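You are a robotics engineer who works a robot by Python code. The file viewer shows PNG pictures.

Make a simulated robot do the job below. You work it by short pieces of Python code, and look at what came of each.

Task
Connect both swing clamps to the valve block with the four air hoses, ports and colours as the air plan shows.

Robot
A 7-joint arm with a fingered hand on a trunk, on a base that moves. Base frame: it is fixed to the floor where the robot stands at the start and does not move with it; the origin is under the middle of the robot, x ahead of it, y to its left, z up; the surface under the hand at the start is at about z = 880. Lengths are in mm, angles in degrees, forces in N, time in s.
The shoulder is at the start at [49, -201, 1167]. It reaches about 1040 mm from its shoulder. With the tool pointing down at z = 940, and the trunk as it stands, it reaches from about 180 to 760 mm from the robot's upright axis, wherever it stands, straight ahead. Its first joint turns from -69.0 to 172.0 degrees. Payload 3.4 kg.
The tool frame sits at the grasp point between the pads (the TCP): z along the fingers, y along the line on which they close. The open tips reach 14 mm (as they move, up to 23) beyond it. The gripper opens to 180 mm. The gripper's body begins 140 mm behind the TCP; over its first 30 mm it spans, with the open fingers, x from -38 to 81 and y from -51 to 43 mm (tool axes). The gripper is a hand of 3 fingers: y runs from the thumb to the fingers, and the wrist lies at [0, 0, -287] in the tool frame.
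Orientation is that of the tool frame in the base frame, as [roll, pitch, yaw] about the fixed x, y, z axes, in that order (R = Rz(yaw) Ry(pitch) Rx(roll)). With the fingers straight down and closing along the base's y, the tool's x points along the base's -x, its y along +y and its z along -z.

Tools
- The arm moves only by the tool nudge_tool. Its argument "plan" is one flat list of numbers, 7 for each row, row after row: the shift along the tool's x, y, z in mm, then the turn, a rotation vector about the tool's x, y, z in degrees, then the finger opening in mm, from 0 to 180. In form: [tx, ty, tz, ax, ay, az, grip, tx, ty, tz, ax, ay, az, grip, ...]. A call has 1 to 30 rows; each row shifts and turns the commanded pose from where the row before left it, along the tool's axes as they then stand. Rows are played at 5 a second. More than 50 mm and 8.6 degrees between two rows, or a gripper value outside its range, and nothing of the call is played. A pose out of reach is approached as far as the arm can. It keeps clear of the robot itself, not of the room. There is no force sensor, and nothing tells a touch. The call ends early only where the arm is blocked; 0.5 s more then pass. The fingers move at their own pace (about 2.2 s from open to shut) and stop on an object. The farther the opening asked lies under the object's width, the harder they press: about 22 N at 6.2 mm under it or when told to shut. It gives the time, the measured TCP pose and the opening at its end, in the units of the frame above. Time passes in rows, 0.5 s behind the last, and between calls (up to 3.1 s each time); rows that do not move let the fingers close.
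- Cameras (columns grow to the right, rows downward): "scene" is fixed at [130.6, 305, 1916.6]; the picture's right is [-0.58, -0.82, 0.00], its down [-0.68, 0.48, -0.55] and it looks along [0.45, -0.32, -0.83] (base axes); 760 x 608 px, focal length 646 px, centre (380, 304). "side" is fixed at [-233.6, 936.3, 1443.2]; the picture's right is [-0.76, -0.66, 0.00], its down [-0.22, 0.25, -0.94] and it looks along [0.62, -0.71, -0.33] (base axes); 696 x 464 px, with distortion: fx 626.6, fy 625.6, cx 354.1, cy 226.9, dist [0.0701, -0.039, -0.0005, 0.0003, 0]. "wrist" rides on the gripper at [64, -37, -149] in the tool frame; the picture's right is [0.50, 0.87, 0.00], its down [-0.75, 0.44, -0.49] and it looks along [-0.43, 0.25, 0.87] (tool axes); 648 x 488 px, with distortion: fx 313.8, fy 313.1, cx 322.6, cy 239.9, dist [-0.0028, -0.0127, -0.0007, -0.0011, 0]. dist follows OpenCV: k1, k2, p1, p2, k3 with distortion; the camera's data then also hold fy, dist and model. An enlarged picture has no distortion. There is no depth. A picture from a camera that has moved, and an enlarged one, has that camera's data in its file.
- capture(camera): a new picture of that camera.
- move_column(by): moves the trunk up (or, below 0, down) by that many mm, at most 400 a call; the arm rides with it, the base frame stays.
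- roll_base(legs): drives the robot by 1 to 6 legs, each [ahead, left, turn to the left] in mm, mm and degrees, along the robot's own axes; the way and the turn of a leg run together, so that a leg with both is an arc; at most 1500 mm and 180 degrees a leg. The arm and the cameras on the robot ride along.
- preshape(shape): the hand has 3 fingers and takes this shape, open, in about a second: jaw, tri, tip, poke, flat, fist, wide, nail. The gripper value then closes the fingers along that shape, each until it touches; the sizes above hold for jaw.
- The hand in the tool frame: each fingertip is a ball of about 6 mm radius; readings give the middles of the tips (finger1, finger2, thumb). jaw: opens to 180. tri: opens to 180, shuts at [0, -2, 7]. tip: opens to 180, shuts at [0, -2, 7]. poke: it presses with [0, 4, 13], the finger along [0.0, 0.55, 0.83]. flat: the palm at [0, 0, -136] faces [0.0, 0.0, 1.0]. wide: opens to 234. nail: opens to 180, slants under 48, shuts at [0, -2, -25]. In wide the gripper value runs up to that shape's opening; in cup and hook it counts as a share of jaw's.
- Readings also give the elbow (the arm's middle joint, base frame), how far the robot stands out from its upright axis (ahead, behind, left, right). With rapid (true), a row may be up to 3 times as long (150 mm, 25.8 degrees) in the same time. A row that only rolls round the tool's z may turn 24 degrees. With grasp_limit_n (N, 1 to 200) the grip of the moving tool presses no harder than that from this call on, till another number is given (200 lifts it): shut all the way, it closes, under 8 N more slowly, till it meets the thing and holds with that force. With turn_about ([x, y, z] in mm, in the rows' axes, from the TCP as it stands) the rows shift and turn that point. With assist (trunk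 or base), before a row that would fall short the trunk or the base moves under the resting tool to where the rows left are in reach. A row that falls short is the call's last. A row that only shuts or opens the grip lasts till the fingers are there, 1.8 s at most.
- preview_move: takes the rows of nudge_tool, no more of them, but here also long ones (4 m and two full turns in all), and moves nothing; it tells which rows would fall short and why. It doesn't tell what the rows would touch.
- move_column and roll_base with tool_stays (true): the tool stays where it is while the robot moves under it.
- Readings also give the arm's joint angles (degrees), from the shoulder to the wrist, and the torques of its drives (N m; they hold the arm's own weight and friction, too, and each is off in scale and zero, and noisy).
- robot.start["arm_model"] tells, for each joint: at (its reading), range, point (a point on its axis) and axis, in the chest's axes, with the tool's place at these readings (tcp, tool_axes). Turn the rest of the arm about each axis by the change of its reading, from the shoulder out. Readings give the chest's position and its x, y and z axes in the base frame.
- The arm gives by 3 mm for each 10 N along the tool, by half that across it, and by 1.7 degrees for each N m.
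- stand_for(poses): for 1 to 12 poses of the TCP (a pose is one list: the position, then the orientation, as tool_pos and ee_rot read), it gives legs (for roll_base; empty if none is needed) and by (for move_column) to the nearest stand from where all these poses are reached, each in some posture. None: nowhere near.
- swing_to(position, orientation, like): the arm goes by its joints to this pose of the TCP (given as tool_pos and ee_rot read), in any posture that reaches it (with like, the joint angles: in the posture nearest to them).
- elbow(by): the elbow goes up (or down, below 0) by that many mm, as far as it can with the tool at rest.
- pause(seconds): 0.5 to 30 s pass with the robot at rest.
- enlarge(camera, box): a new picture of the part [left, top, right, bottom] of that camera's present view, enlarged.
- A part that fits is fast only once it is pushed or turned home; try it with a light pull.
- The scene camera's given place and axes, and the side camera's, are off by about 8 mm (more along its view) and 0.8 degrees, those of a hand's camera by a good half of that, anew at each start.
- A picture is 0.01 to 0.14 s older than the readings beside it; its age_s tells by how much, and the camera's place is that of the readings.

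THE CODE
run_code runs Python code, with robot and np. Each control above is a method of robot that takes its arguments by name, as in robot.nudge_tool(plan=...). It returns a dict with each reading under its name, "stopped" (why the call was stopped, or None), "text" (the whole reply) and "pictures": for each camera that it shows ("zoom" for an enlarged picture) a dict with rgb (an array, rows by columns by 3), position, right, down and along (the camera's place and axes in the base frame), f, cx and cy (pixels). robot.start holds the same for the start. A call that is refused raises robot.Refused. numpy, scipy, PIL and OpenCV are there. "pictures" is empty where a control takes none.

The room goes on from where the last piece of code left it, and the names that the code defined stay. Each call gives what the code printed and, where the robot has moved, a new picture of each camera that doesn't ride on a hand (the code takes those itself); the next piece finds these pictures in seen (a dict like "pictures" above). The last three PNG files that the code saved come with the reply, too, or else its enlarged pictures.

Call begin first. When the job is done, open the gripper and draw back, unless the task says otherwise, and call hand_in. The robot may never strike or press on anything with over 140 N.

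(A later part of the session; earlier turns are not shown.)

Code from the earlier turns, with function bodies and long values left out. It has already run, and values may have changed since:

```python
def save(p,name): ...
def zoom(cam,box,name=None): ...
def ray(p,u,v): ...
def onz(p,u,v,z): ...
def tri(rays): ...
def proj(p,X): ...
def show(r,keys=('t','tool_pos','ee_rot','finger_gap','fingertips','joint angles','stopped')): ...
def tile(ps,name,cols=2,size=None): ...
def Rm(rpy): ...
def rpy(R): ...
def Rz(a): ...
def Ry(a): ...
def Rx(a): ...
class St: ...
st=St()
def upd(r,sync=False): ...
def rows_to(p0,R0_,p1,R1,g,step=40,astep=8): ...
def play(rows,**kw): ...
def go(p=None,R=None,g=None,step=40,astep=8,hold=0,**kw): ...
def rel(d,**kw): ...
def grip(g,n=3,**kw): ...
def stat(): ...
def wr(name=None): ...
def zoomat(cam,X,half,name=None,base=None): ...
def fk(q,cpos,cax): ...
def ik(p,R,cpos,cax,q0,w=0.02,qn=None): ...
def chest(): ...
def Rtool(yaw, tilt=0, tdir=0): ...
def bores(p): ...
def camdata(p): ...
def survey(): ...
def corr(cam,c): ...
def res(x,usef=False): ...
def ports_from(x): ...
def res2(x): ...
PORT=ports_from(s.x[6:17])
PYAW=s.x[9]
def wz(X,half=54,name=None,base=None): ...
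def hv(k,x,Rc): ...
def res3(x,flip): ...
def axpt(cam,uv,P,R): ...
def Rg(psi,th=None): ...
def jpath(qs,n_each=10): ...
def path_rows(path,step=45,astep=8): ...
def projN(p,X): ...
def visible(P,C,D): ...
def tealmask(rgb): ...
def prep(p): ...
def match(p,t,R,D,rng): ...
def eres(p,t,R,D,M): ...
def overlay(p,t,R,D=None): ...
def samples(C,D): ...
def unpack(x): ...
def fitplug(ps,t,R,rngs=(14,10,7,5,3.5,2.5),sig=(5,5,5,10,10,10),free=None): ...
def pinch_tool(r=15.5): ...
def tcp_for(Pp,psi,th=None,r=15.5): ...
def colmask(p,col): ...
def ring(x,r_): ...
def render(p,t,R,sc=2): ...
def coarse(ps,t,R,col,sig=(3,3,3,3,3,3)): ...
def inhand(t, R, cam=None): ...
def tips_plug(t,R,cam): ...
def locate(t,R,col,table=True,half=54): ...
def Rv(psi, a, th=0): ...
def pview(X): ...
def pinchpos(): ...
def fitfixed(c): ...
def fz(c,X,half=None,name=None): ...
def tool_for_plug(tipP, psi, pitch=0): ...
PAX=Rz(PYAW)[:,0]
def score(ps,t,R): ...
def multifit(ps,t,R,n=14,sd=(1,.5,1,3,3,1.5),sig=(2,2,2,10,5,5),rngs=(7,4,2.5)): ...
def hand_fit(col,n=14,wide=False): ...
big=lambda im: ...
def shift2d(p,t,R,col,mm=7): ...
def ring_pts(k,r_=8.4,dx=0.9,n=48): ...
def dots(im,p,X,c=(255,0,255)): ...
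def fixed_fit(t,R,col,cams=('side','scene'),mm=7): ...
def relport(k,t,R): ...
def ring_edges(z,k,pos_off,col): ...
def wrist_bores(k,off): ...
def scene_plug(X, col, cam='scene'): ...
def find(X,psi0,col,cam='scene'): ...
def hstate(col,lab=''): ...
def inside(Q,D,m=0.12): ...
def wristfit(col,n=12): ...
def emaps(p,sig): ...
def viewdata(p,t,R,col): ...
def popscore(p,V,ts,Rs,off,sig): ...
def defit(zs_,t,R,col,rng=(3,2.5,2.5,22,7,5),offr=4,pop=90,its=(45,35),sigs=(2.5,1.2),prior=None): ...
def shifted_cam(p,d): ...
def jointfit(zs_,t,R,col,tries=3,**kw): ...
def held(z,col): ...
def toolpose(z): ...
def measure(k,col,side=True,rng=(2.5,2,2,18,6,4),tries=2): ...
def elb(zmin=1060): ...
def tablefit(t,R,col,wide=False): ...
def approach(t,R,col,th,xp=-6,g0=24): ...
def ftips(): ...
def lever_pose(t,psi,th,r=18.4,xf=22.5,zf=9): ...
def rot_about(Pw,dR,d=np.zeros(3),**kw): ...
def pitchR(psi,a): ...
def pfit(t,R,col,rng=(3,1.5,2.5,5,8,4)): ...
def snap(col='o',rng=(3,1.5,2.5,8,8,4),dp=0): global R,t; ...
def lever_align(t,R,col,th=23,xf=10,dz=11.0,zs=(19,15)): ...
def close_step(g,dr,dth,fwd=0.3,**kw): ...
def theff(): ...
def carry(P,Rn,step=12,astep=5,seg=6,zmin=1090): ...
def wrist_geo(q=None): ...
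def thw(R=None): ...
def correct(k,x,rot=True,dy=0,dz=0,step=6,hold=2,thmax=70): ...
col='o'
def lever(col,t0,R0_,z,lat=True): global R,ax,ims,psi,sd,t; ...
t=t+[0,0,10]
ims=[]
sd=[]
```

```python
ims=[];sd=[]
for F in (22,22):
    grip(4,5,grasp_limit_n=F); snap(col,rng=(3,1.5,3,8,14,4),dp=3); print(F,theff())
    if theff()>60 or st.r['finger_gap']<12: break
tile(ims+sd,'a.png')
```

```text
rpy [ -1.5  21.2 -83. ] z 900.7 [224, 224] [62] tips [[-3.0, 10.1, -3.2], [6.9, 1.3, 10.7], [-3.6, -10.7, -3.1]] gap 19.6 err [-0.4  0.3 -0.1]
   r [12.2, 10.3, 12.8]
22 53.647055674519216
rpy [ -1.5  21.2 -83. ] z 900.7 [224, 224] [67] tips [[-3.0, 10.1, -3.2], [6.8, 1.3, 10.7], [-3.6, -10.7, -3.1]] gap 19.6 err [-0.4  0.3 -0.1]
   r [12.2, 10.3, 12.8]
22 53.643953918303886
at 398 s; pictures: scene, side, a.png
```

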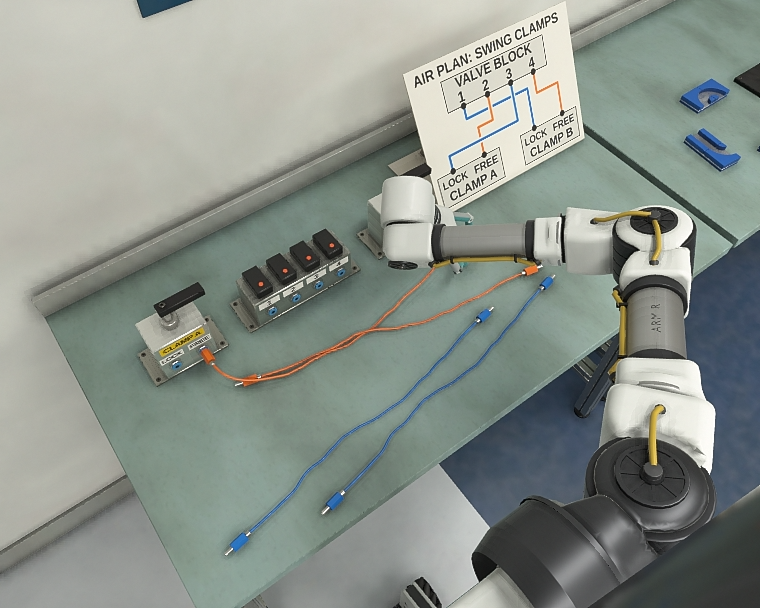

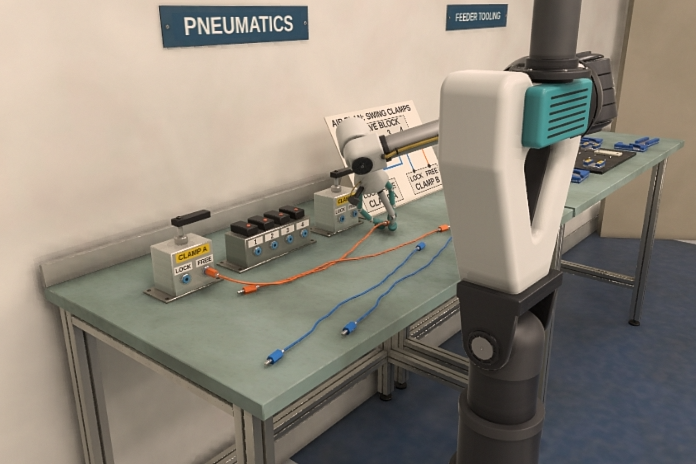

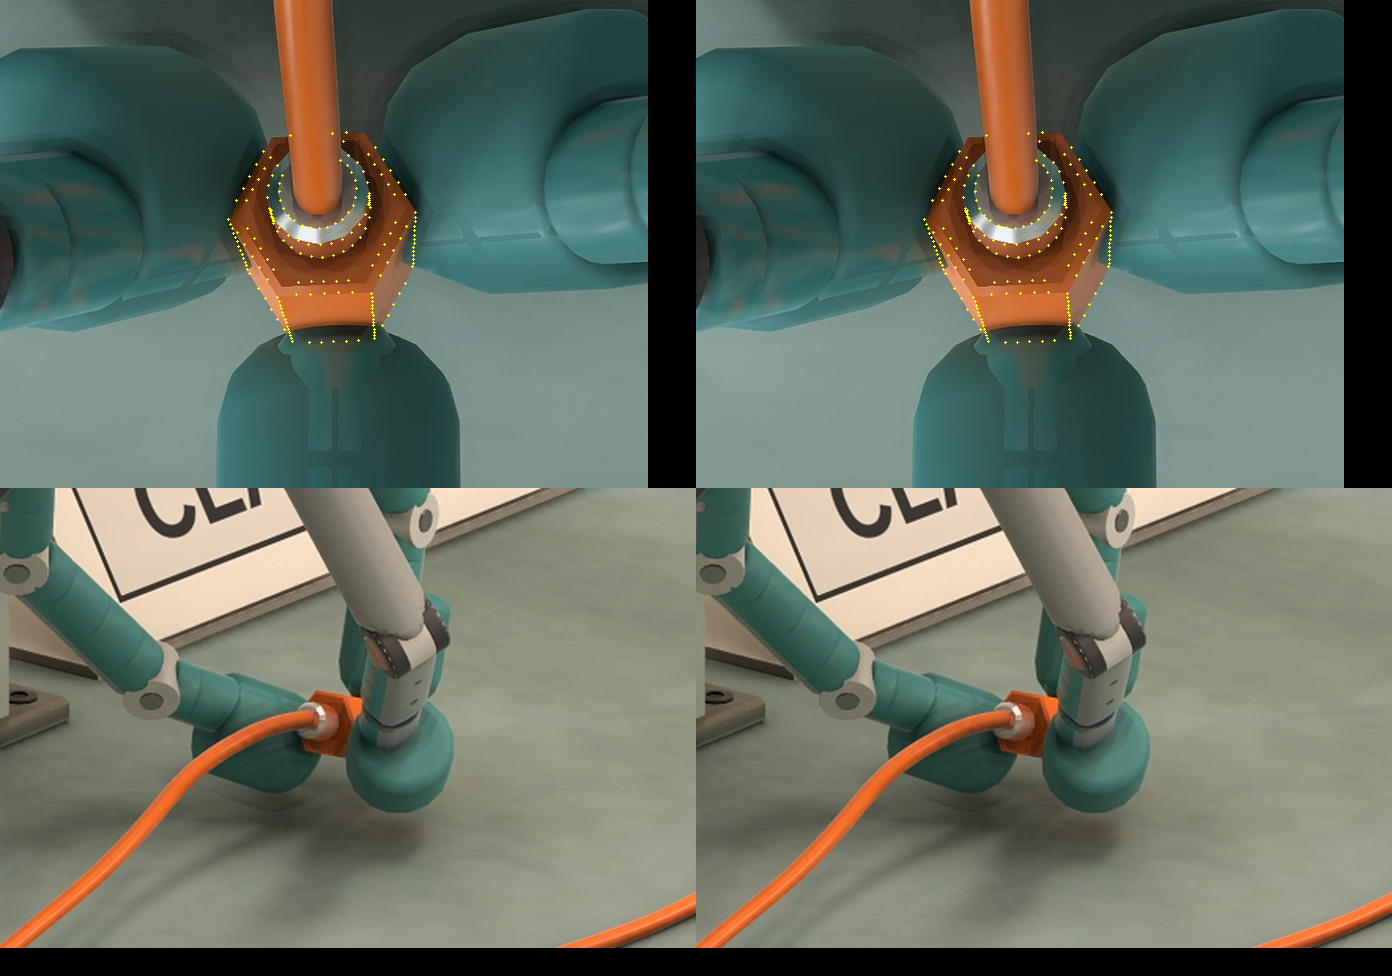

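```python
st.th=theff(); k='2' if '2' in PORT else 2; print(list(PORT))
rel([0,0,40],step=10)
P1,R1=tool_for_plug([690,-215,955],-45); carry(P1,R1); stat(); print(st.r['elbow'])
P2,R2=tool_for_plug([700,-100,955],-12)
if not st.bad: carry(P2,R2); stat(); print(st.r['elbow'])
z=wz(pinchpos()); print(held(z,col)); tile([z,wr()],'a.png')
```

```text
['1', '2', '3', '4', 'AL', 'AF', 'BL', 'BF']
t 402.8 p [ 668.7 -195.2  960.5] rpy [145.8  44.4  90.6] err [ 0.3  -1.98 -0.41] [-0.18 -0.01  0.28] gap 19.7 tips [[10.2, 5.1, 4.8], [-10.4, 5.7, 6.5], [0.3, -12.8, 5.5]] q [72.5, 65.0, -108.6, 129.8, 13.2, -97.8, 62.6]
[326.4, -328.6, 1230.2]
t 407.1 p [668.5 -96.1 959. ] rpy [145.5  44.2 123.5] err [-1.52 -2.6  -1.91] [ 0.14 -0.18  0.39] gap 19.5 tips [[10.4, 5.6, 5.3], [-8.8, 5.2, 5.6], [0.3, -12.8, 5.5]] q [72.0, 72.1, -114.3, 135.9, -4.2, -72.8, 46.4]
[282.3, -349.9, 1235.3]
True
at 407 s; pictures: scene, side, a.png
```

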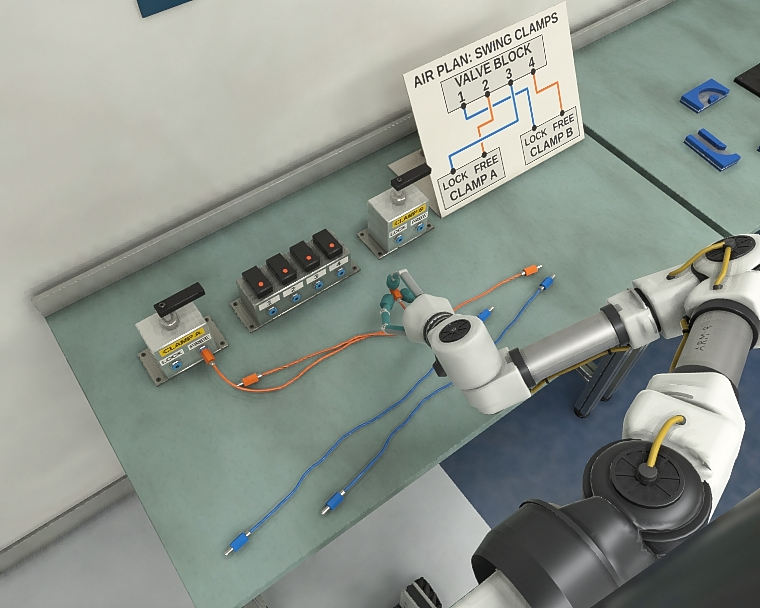

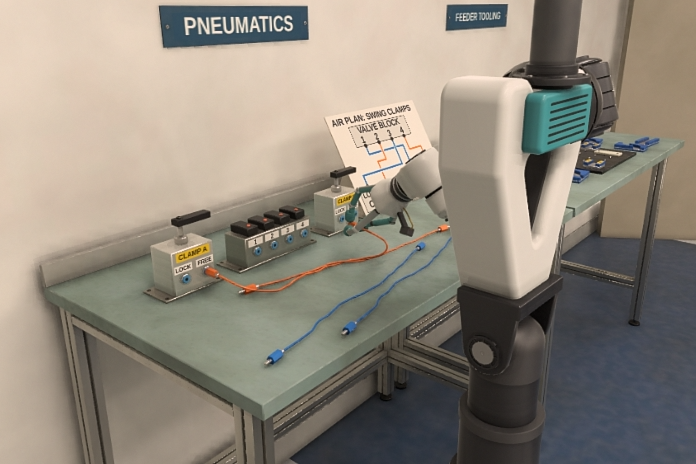

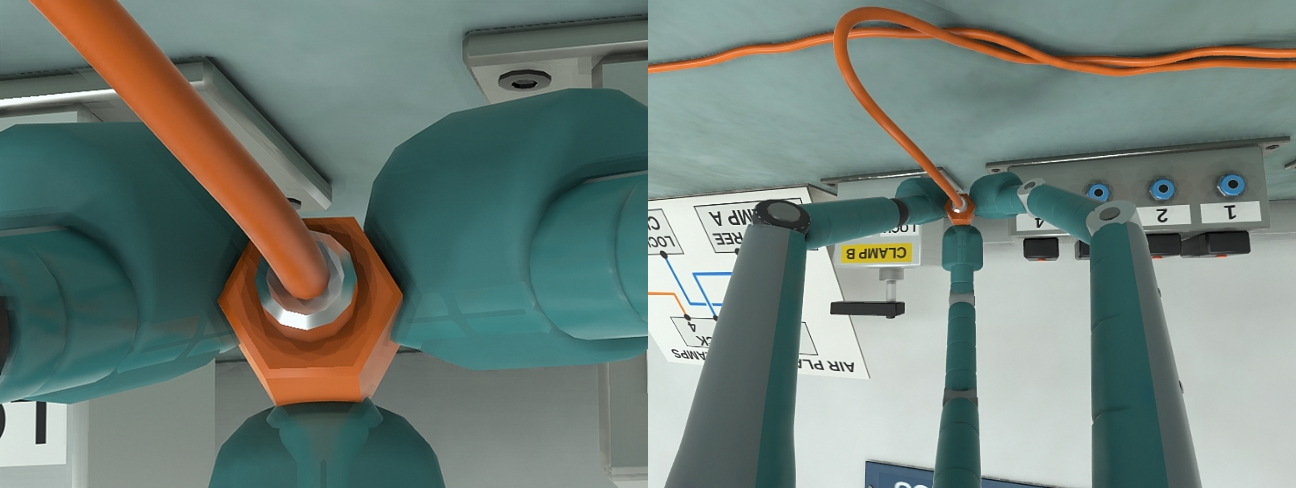

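```python
st.cp=st.p.copy(); st.cR=st.R.copy()
P,Rn=tool_for_plug(PORT[k]-65*PAX+[0,0,25],PYAW); carry(P,Rn)
P,Rn=tool_for_plug(PORT[k]-35*PAX+[0,0,8],PYAW); carry(P,Rn); grip(4,2); stat(); print(st.r['elbow'])
st.off=np.array([-1.,0,0]); e,a=measure(k,col,rng=(3,2,2,12,8,6),tries=3); print(theff())
tile(st.ims+[wr()],'a.png')
```

```text
t 412.6 p [719.9  44.  936.5] rpy [146.1  44.1 137.1] err [ 2.56 -0.38  2.9 ] [-0.07  0.23 -0.22] gap 17.9 tips [[9.5, 6.1, 4.6], [-9.3, 5.8, 6.0], [-0.4, -12.4, 4.7]] q [72.9, 54.2, -114.3, 127.5, -1.8, -70.5, 43.6]
[379.6, -286.0, 1209.7]
2 TIP [-35.25  -0.23   9.24] rpy [-0.6  4.2 -1. ] | F [445, 441, 441] [46, 34] gap 17.9 tips [[-3.2, 9.8, -1.9], [7.4, 0.2, 10.3], [-3.6, -11.1, -2.5]] | off [-1.2 -0.1 -1.3] eps -0.2 ['AL'] ring 48 res 0.8 err [ 2.6 -0.4  2.9]
57.42812698241995
at 413 s; pictures: scene, side, a.png
```

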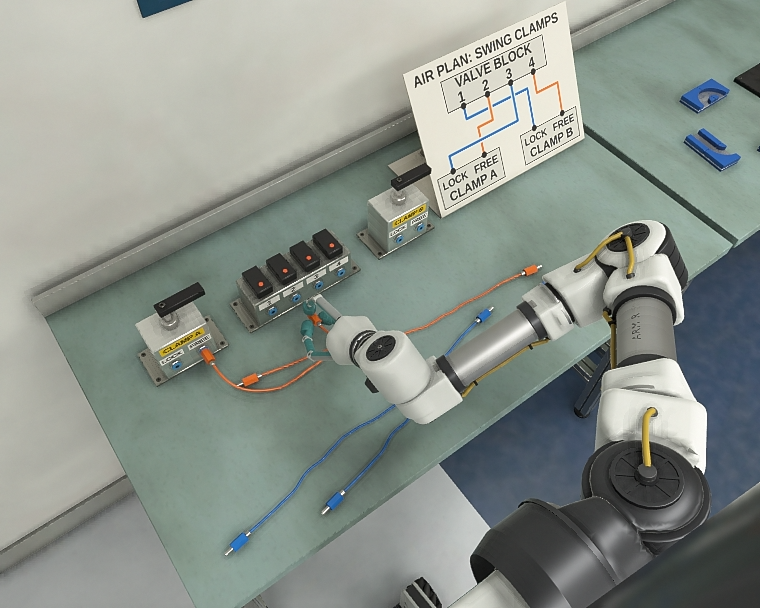

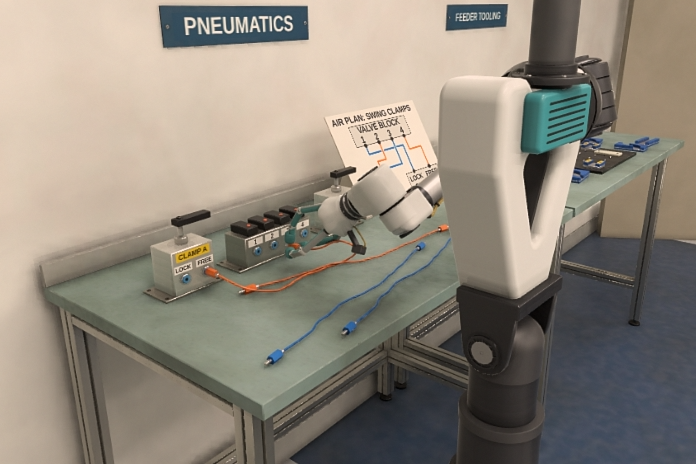

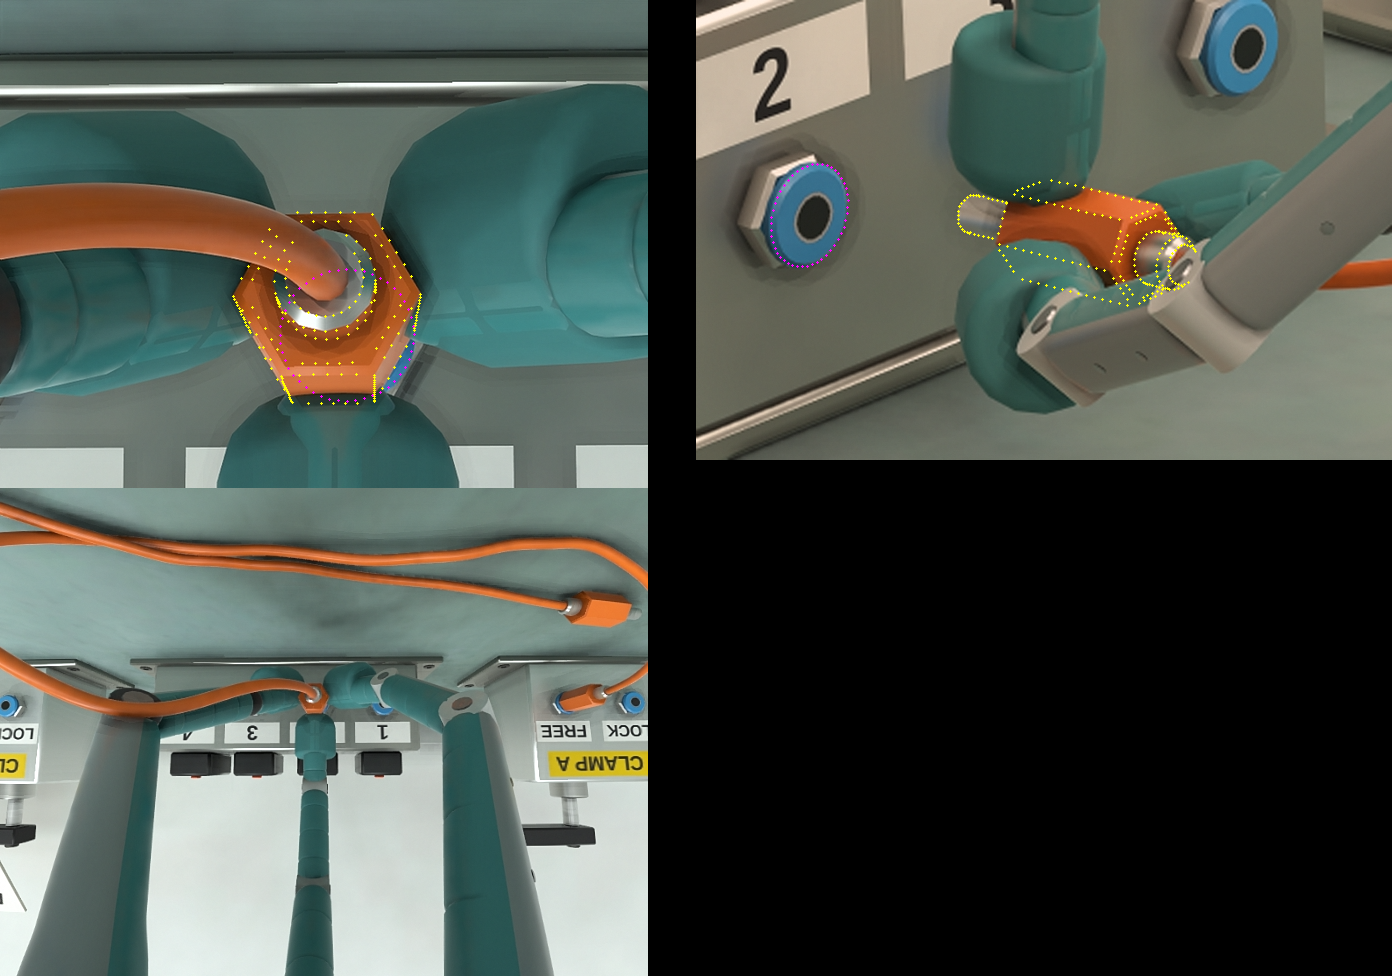

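```python
st.cp=st.p.copy()
for x in (-14,-5):
    correct(k,x); e,a=measure(k,col)
    if e is None: break
tile(st.ims,'a.png')
```

```text
2 TIP [-13.59   0.24  -0.92] rpy [-0.5 -0.6  0.3] | F [491, 486] [44, 36] gap 17.9 tips [[-3.6, 9.8, -1.9], [7.1, 0.2, 10.2], [-3.9, -11.1, -2.5]] | off [-2.6  0.7 -0.7] eps -0.0 [] ring 78 res 0.3 err [-1.1 -0.7 -1.6]
2 TIP [-5.33 -0.37 -0.06] rpy [-0.6  0.7  0.3] | F [487, 486] [34, 46] gap 17.9 tips [[-3.3, 9.9, -1.8], [7.4, 0.2, 10.3], [-3.6, -11.1, -2.4]] | off [-1.8 -0.4 -0.1] eps 0.6 [] ring 89 res 0.1 err [-0.4  0.  -1.7]
at 415 s; pictures: scene, side, a.png
```

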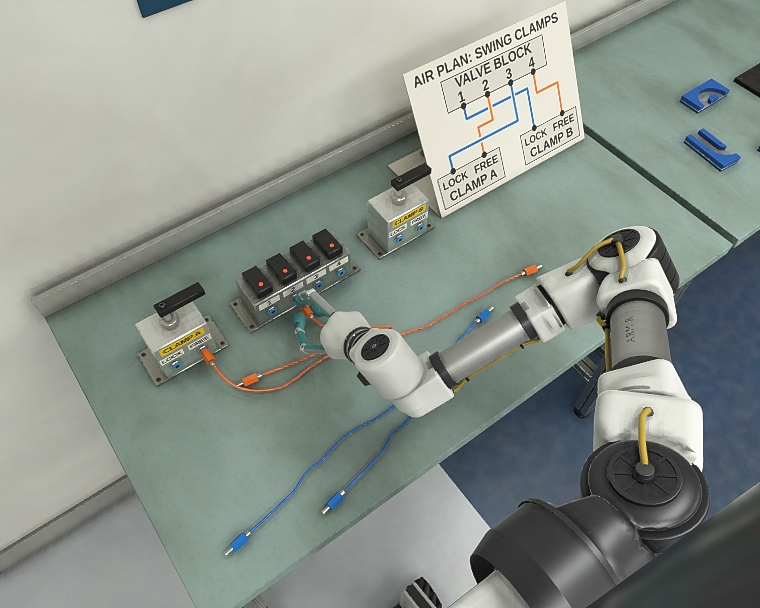

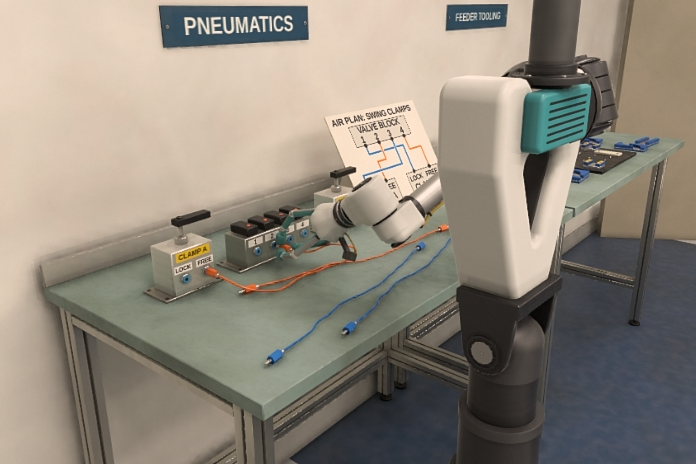

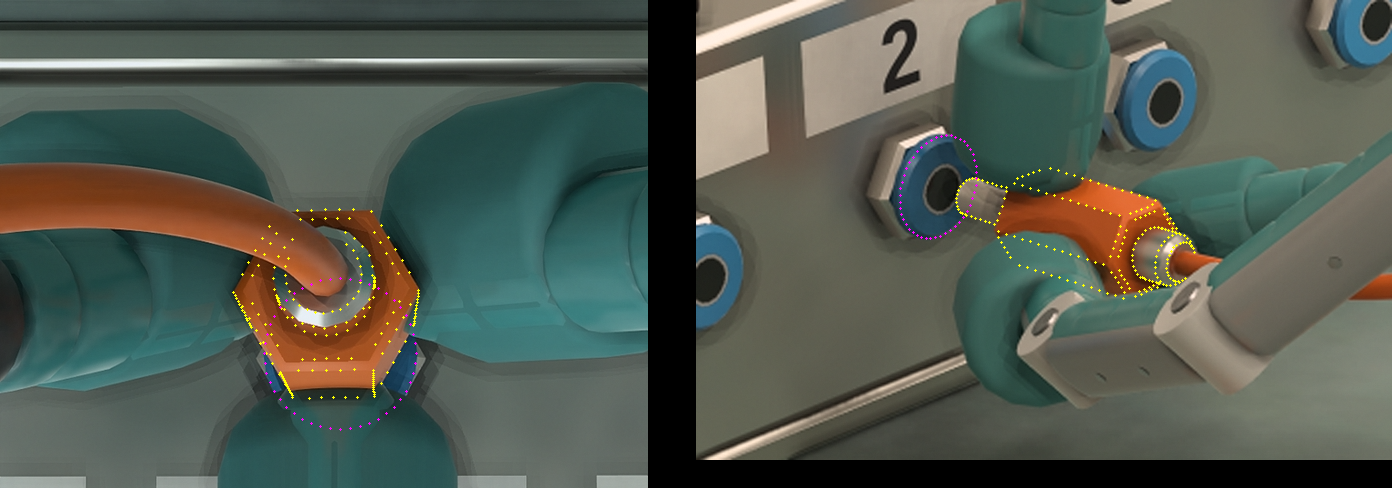

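```python
def level_step(k,col,dx):
    a=st.a; dz=-np.clip(np.radians(a[1])*26*.6,-1.2,1.2); dy=np.clip(np.radians(a[2])*26*.6,-1.2,1.2)
    rel(Rz(PYAW)@np.array([dx,dy,dz]),step=2,hold=1); return measure(k,col)
correct(k,3.5,rot=False,step=2,hold=1); e,a=measure(k,col); im=list(st.ims)
if e is not None and e[0]>1.5:
    e,a=level_step(k,col,4); im+=st.ims
tile(im,'a.png')
```

```text
2 TIP [2.37 0.07 0.07] rpy [-0.9  0.5 -0.1] | F [481, 480] [48, 38] gap 18.0 tips [[-3.5, 9.9, -1.7], [7.2, 0.3, 10.4], [-3.8, -11.0, -2.4]] | off [-1.9 -0.1 -0.3] eps 0.3 [] ring 103 res 0.1 err [-1.5 -0.  -1.5]
2 TIP [ 4.36 -0.05  0.02] rpy [-1.8  2.1 -1.6] | F [467, 462] [39, 40] gap 18.6 tips [[-3.3, 9.9, -2.0], [7.3, -0.8, 9.5], [-3.4, -10.1, -2.0]] | off [-3.  -0.2 -1.8] eps -0.3 [] ring 103 res 0.3 err [-3.1  0.5  0.2]
at 418 s; pictures: scene, side, a.png
```

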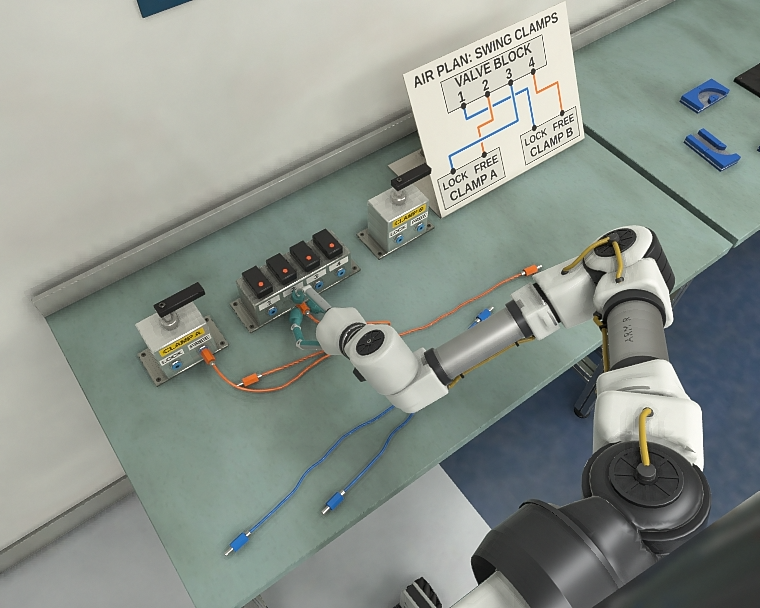

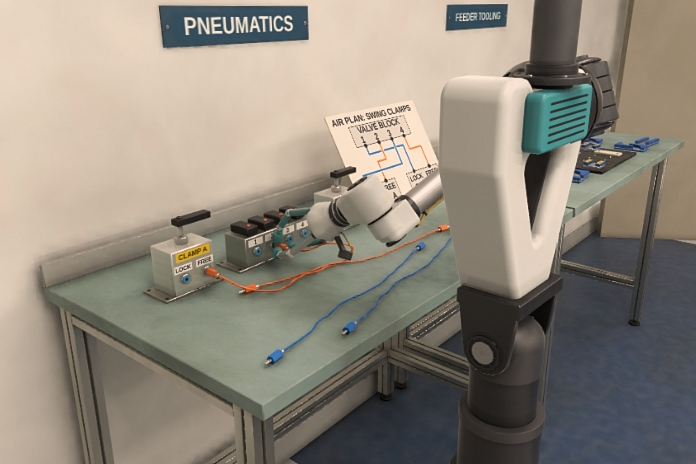

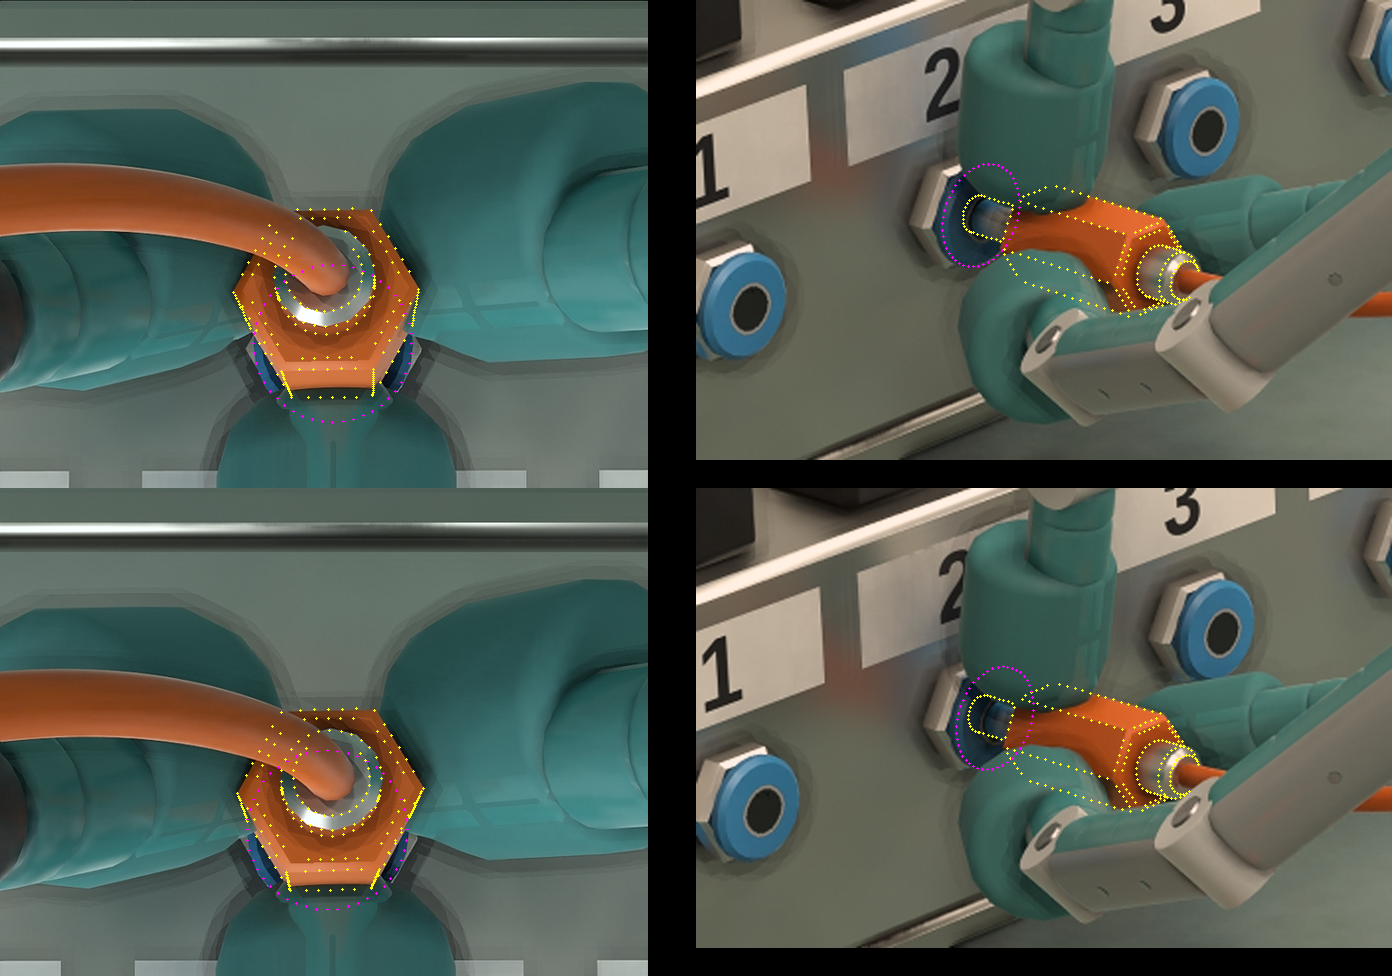

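```python
def lean_in_port(k,col,dth,dx=0):
    t_,R_=st.m; a=st.a
    F=ftips(); mid=(F[0]+F[2])/2
    dz=-np.clip(np.radians(a[1])*26*.6,-1.2,1.2); dy=np.clip(np.radians(a[2])*26*.6,-1.2,1.2)
    dR=pitchR(PYAW,-dth); lever=mid-st.p
    go(st.cp+Rz(PYAW)@np.array([dx,dy,dz])-(dR@lever-lever),dR@st.cR,step=2,astep=1.5,hold=1)
    o=measure(k,col,rng=(2.5,2,2,10,8,4)); print('   lean',round(thw(st.R),1),'theff',round(theff(),1)); return o
print(thw(st.cR), thw(pitchR(PYAW,-4)@st.cR))
rel(-1.0*PAX,step=2); grip(4,2,grasp_limit_n=9); e,a=measure(k,col); im=[]
for i in range(2):
    if e is None or e[0]<2.2: break
    e,a=lean_in_port(k,col,4,0.8); im+=st.ims
tile(im or st.ims,'a.png')
```

```text
57.15892241510741 61.15888861950046
2 TIP [4.56 0.14 0.25] rpy [-1.1 -0.1 -1.3] | F [492, 490] [51, 32] gap 17.9 tips [[-3.0, 10.4, -2.5], [7.0, -0.4, 9.9], [-3.0, -10.2, -3.1]] | off [-3.5 -0.3 -1.9] eps 0.1 [] ring 109 res 0.1 err [-2.   1.  -0.1]
2 TIP [ 4.83 -0.12 -0.52] rpy [-0.6 -0.4 -1.3] | F [489, 483] [33, 36] gap 17.2 tips [[-2.3, 10.7, -2.3], [7.7, -0.1, 10.1], [-2.8, -10.5, -3.2]] | off [-2.2 -0.1  0.2] eps 0.5 [] ring 138 res 0.7 err [-2.5  1.8 -2.8]
   lean 60.8 theff 60.2
2 TIP [ 5.73 -0.15 -0.1 ] rpy [-1.2  0.  -1.2] | F [450, 432] [33, 44] gap 16.6 tips [[-1.6, 10.3, -2.6], [8.4, -0.5, 9.8], [-1.5, -10.0, -3.2]] | off [-1.2  0.8 -1.7] eps 0.4 [] ring 26 res 0.1 err [-2.3  2.1 -1.7]
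   lean 65.3 theff 65.3
at 421 s; pictures: scene, side, a.png
```

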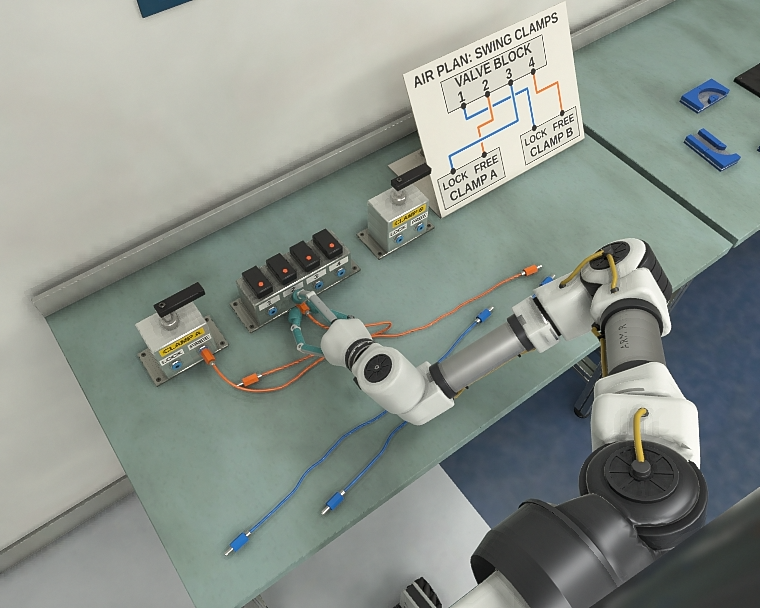

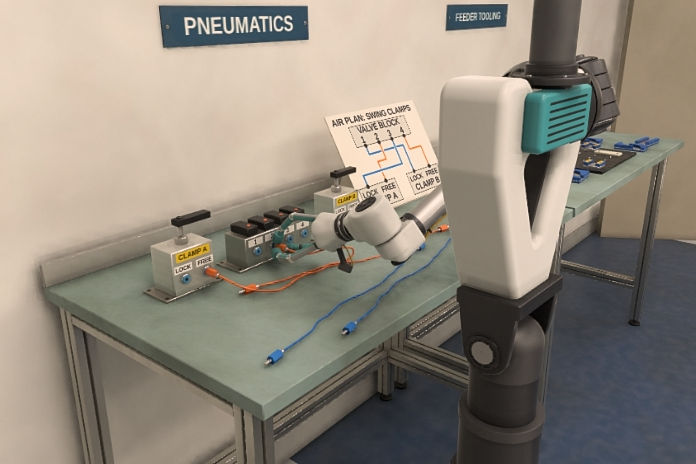

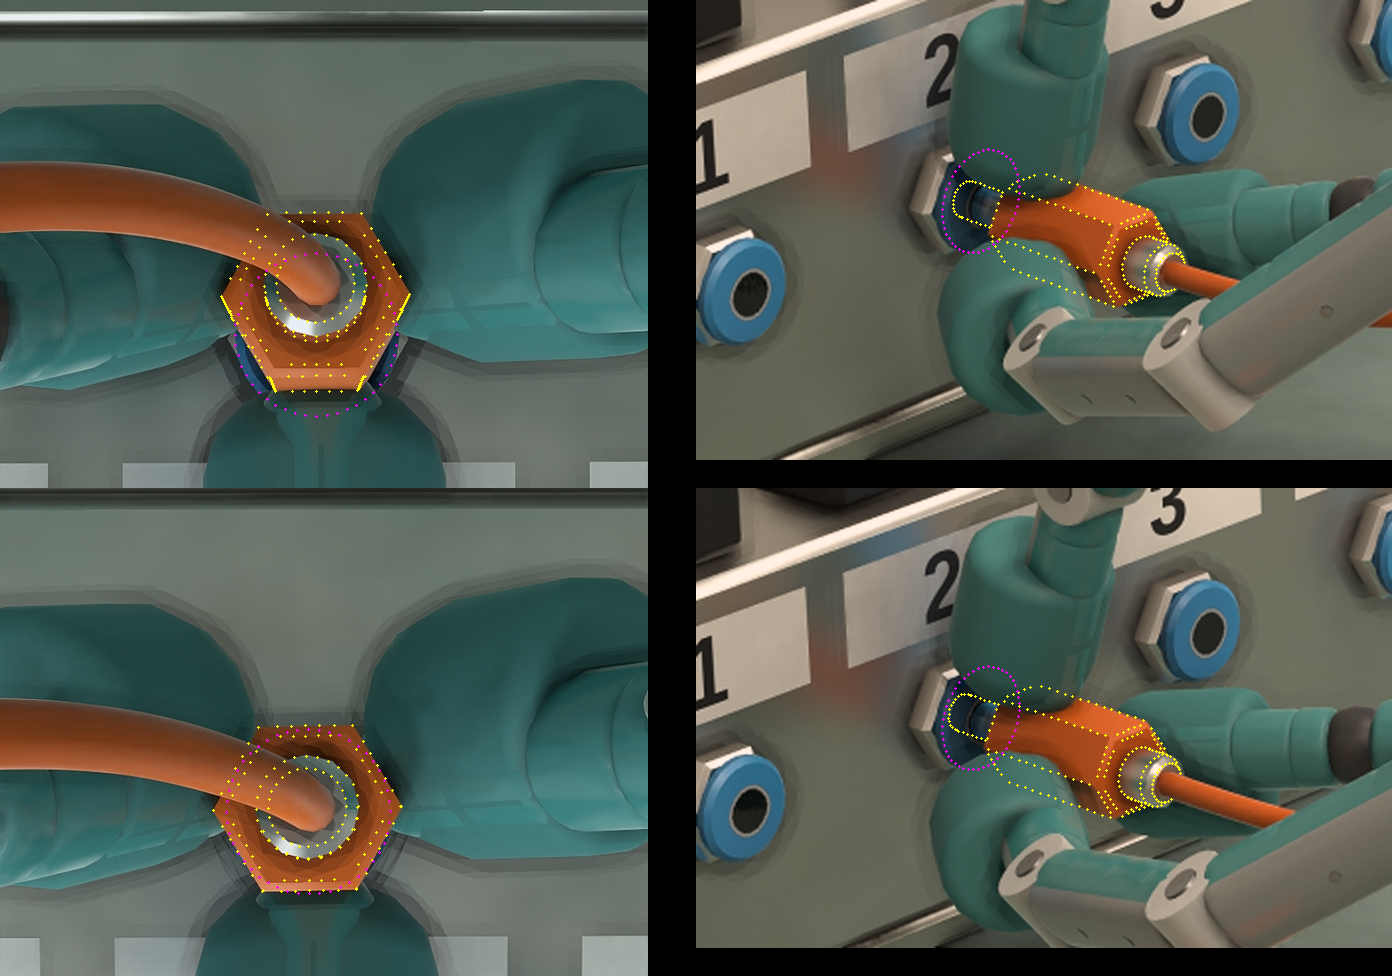

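```python
def tp(): 
    return np.array([st.Ri.T@(np.array(f)-st.ti) for f in st.r['fingertips']]).round(1).tolist()
grip(4,2,grasp_limit_n=22); im=[]
for i in range(2):
    e,a=level_step(k,col,2.5); print('   ',tp(),round(theff(),1)); im+=st.ims
    if e is None: break
tile(im,'a.png')
```

```text
2 TIP [ 6.8   0.02 -0.37] rpy [-0.7  4.2 -3.3] | F [447, 443] [52, 36] gap 15.9 tips [[-0.0, 8.4, -3.0], [7.3, -0.5, 7.7], [-1.7, -9.2, -3.4]] | off [-2.5  0.3 -1.3] eps -0.2 [] ring 68 res 0.8 err [-3.9  2.  -0.7]
    [[0.3, 8.5, -2.9], [5.0, -0.3, 9.4], [-0.1, -9.2, -3.8]] 69.2
2 TIP [ 7.05 -0.1  -0.34] rpy [-1.1  4.  -3. ] | F [445, 443] [49, 39] gap 15.9 tips [[-0.0, 8.5, -2.9], [6.0, -0.2, 8.5], [-1.6, -9.2, -3.3]] | off [-2.   0.3 -1.2] eps 0.4 [] ring 65 res 0.7 err [-6.1  2.6  0.4]
    [[0.3, 8.5, -2.7], [3.5, -0.1, 9.8], [-0.1, -9.1, -3.8]] 69.0
at 423 s; pictures: scene, side, a.png
```

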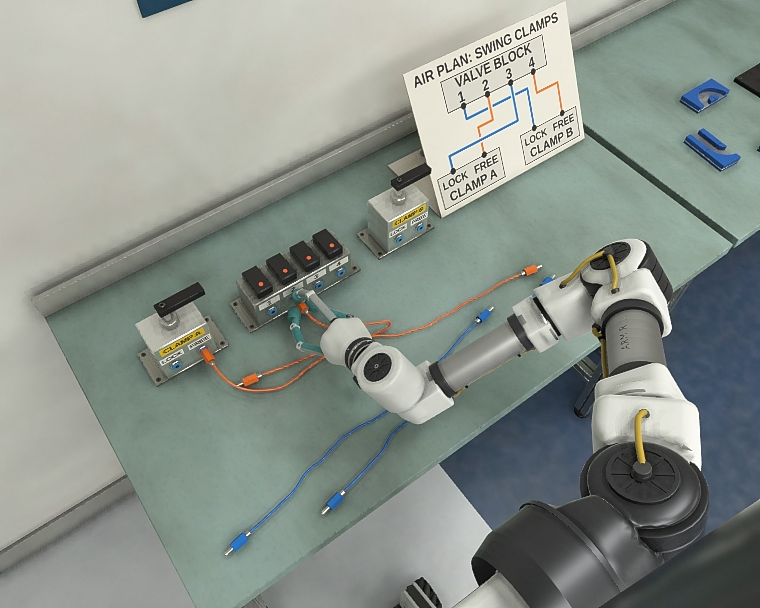

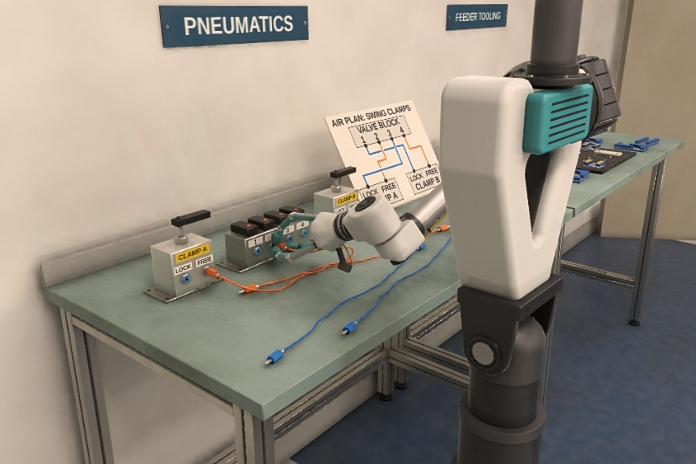

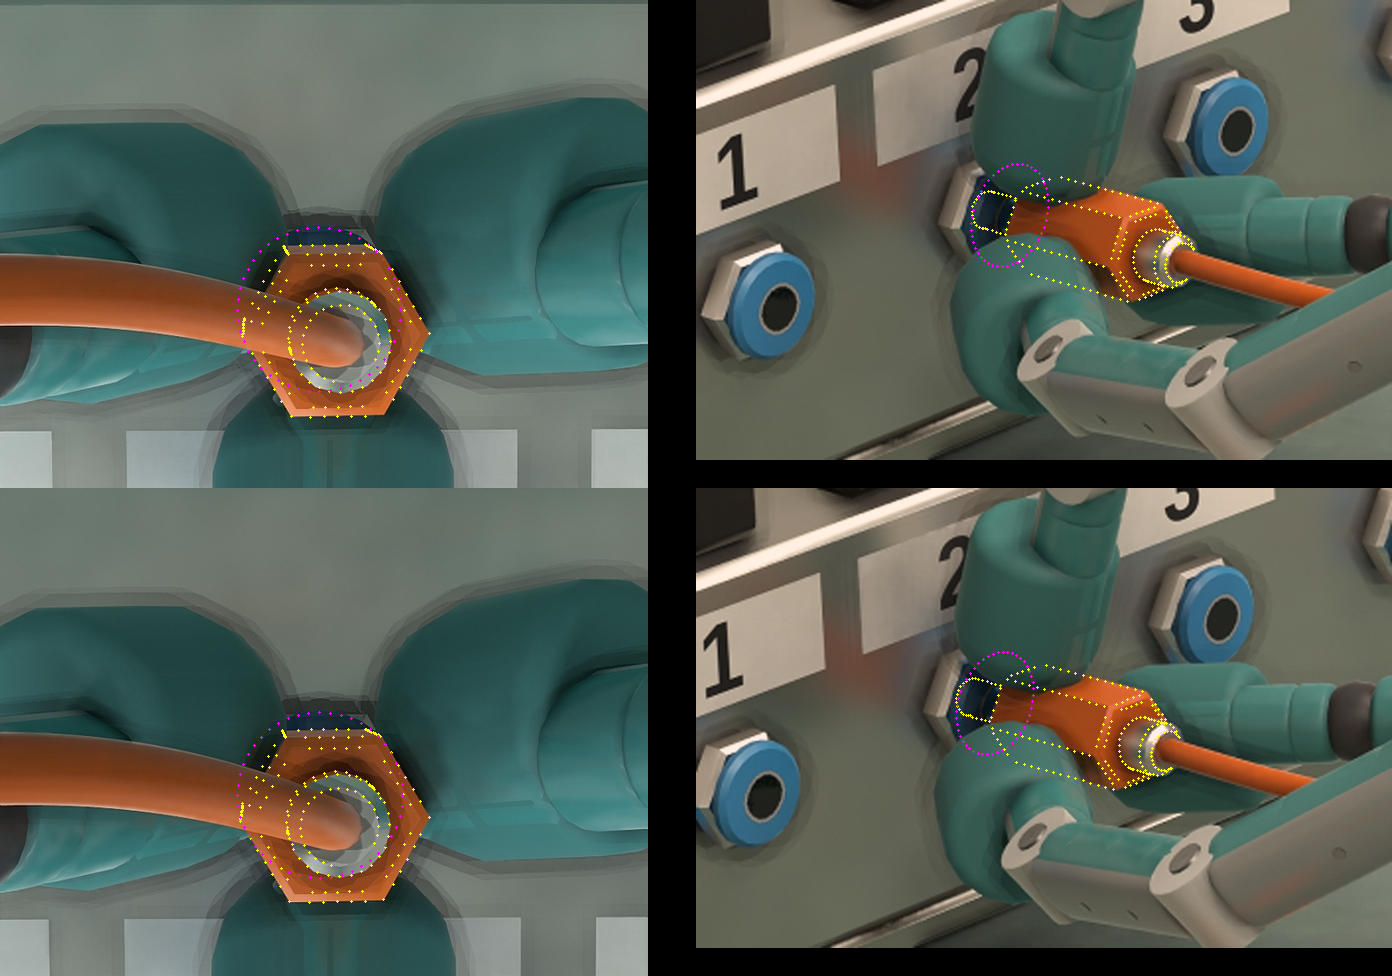

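```python
im=[]
e,a=level_step(k,col,-3); print('   ',tp(),round(theff(),1)); im+=st.ims
for i in range(2):
    if e is None or (abs(a[1])<1.3 and abs(a[2])<1.3): break
    e,a=level_step(k,col,0); print('   ',tp(),round(theff(),1)); im+=st.ims
tile(im[-4:],'a.png')
```

```text
2 TIP [ 7.11  0.24 -0.23] rpy [-0.8  3.3 -2. ] | F [445, 444] [45, 41] gap 15.9 tips [[-0.2, 9.2, -3.3], [7.6, 0.0, 8.2], [-2.1, -9.4, -3.4]] | off [-1.5  0.1 -1.1] eps 0.4 [] ring 67 res 0.7 err [-2.   3.7  0.6]
    [[0.3, 9.3, -3.1], [5.2, 0.1, 9.9], [-0.8, -9.4, -3.9]] 68.7
2 TIP [ 7.23 -0.09 -0.36] rpy [-1.   3.1 -1.9] | F [445, 442] [52, 38] gap 15.8 tips [[-0.3, 9.2, -3.3], [7.5, 0.0, 8.2], [-2.2, -9.4, -3.4]] | off [-2.4  1.4 -0.4] eps -0.0 [] ring 67 res 0.8 err [-2.7  3.2  1.9]
    [[0.2, 9.2, -3.1], [5.1, 0.1, 9.8], [-0.9, -9.4, -4.0]] 68.5
2 TIP [ 7.26  0.   -0.32] rpy [-0.6  2.6 -1. ] | F [436, 431] [49, 45] gap 15.9 tips [[-0.4, 9.0, -3.4], [7.5, -0.2, 8.0], [-2.3, -9.7, -3.5]] | off [-2.2  0.7 -0.9] eps 0.3 [] ring 70 res 0.7 err [-2.7  3.6  2.6]
    [[0.3, 9.0, -3.3], [5.2, -0.2, 9.6], [-1.1, -9.6, -4.0]] 68.1
at 425 s; pictures: scene, side, a.png
```

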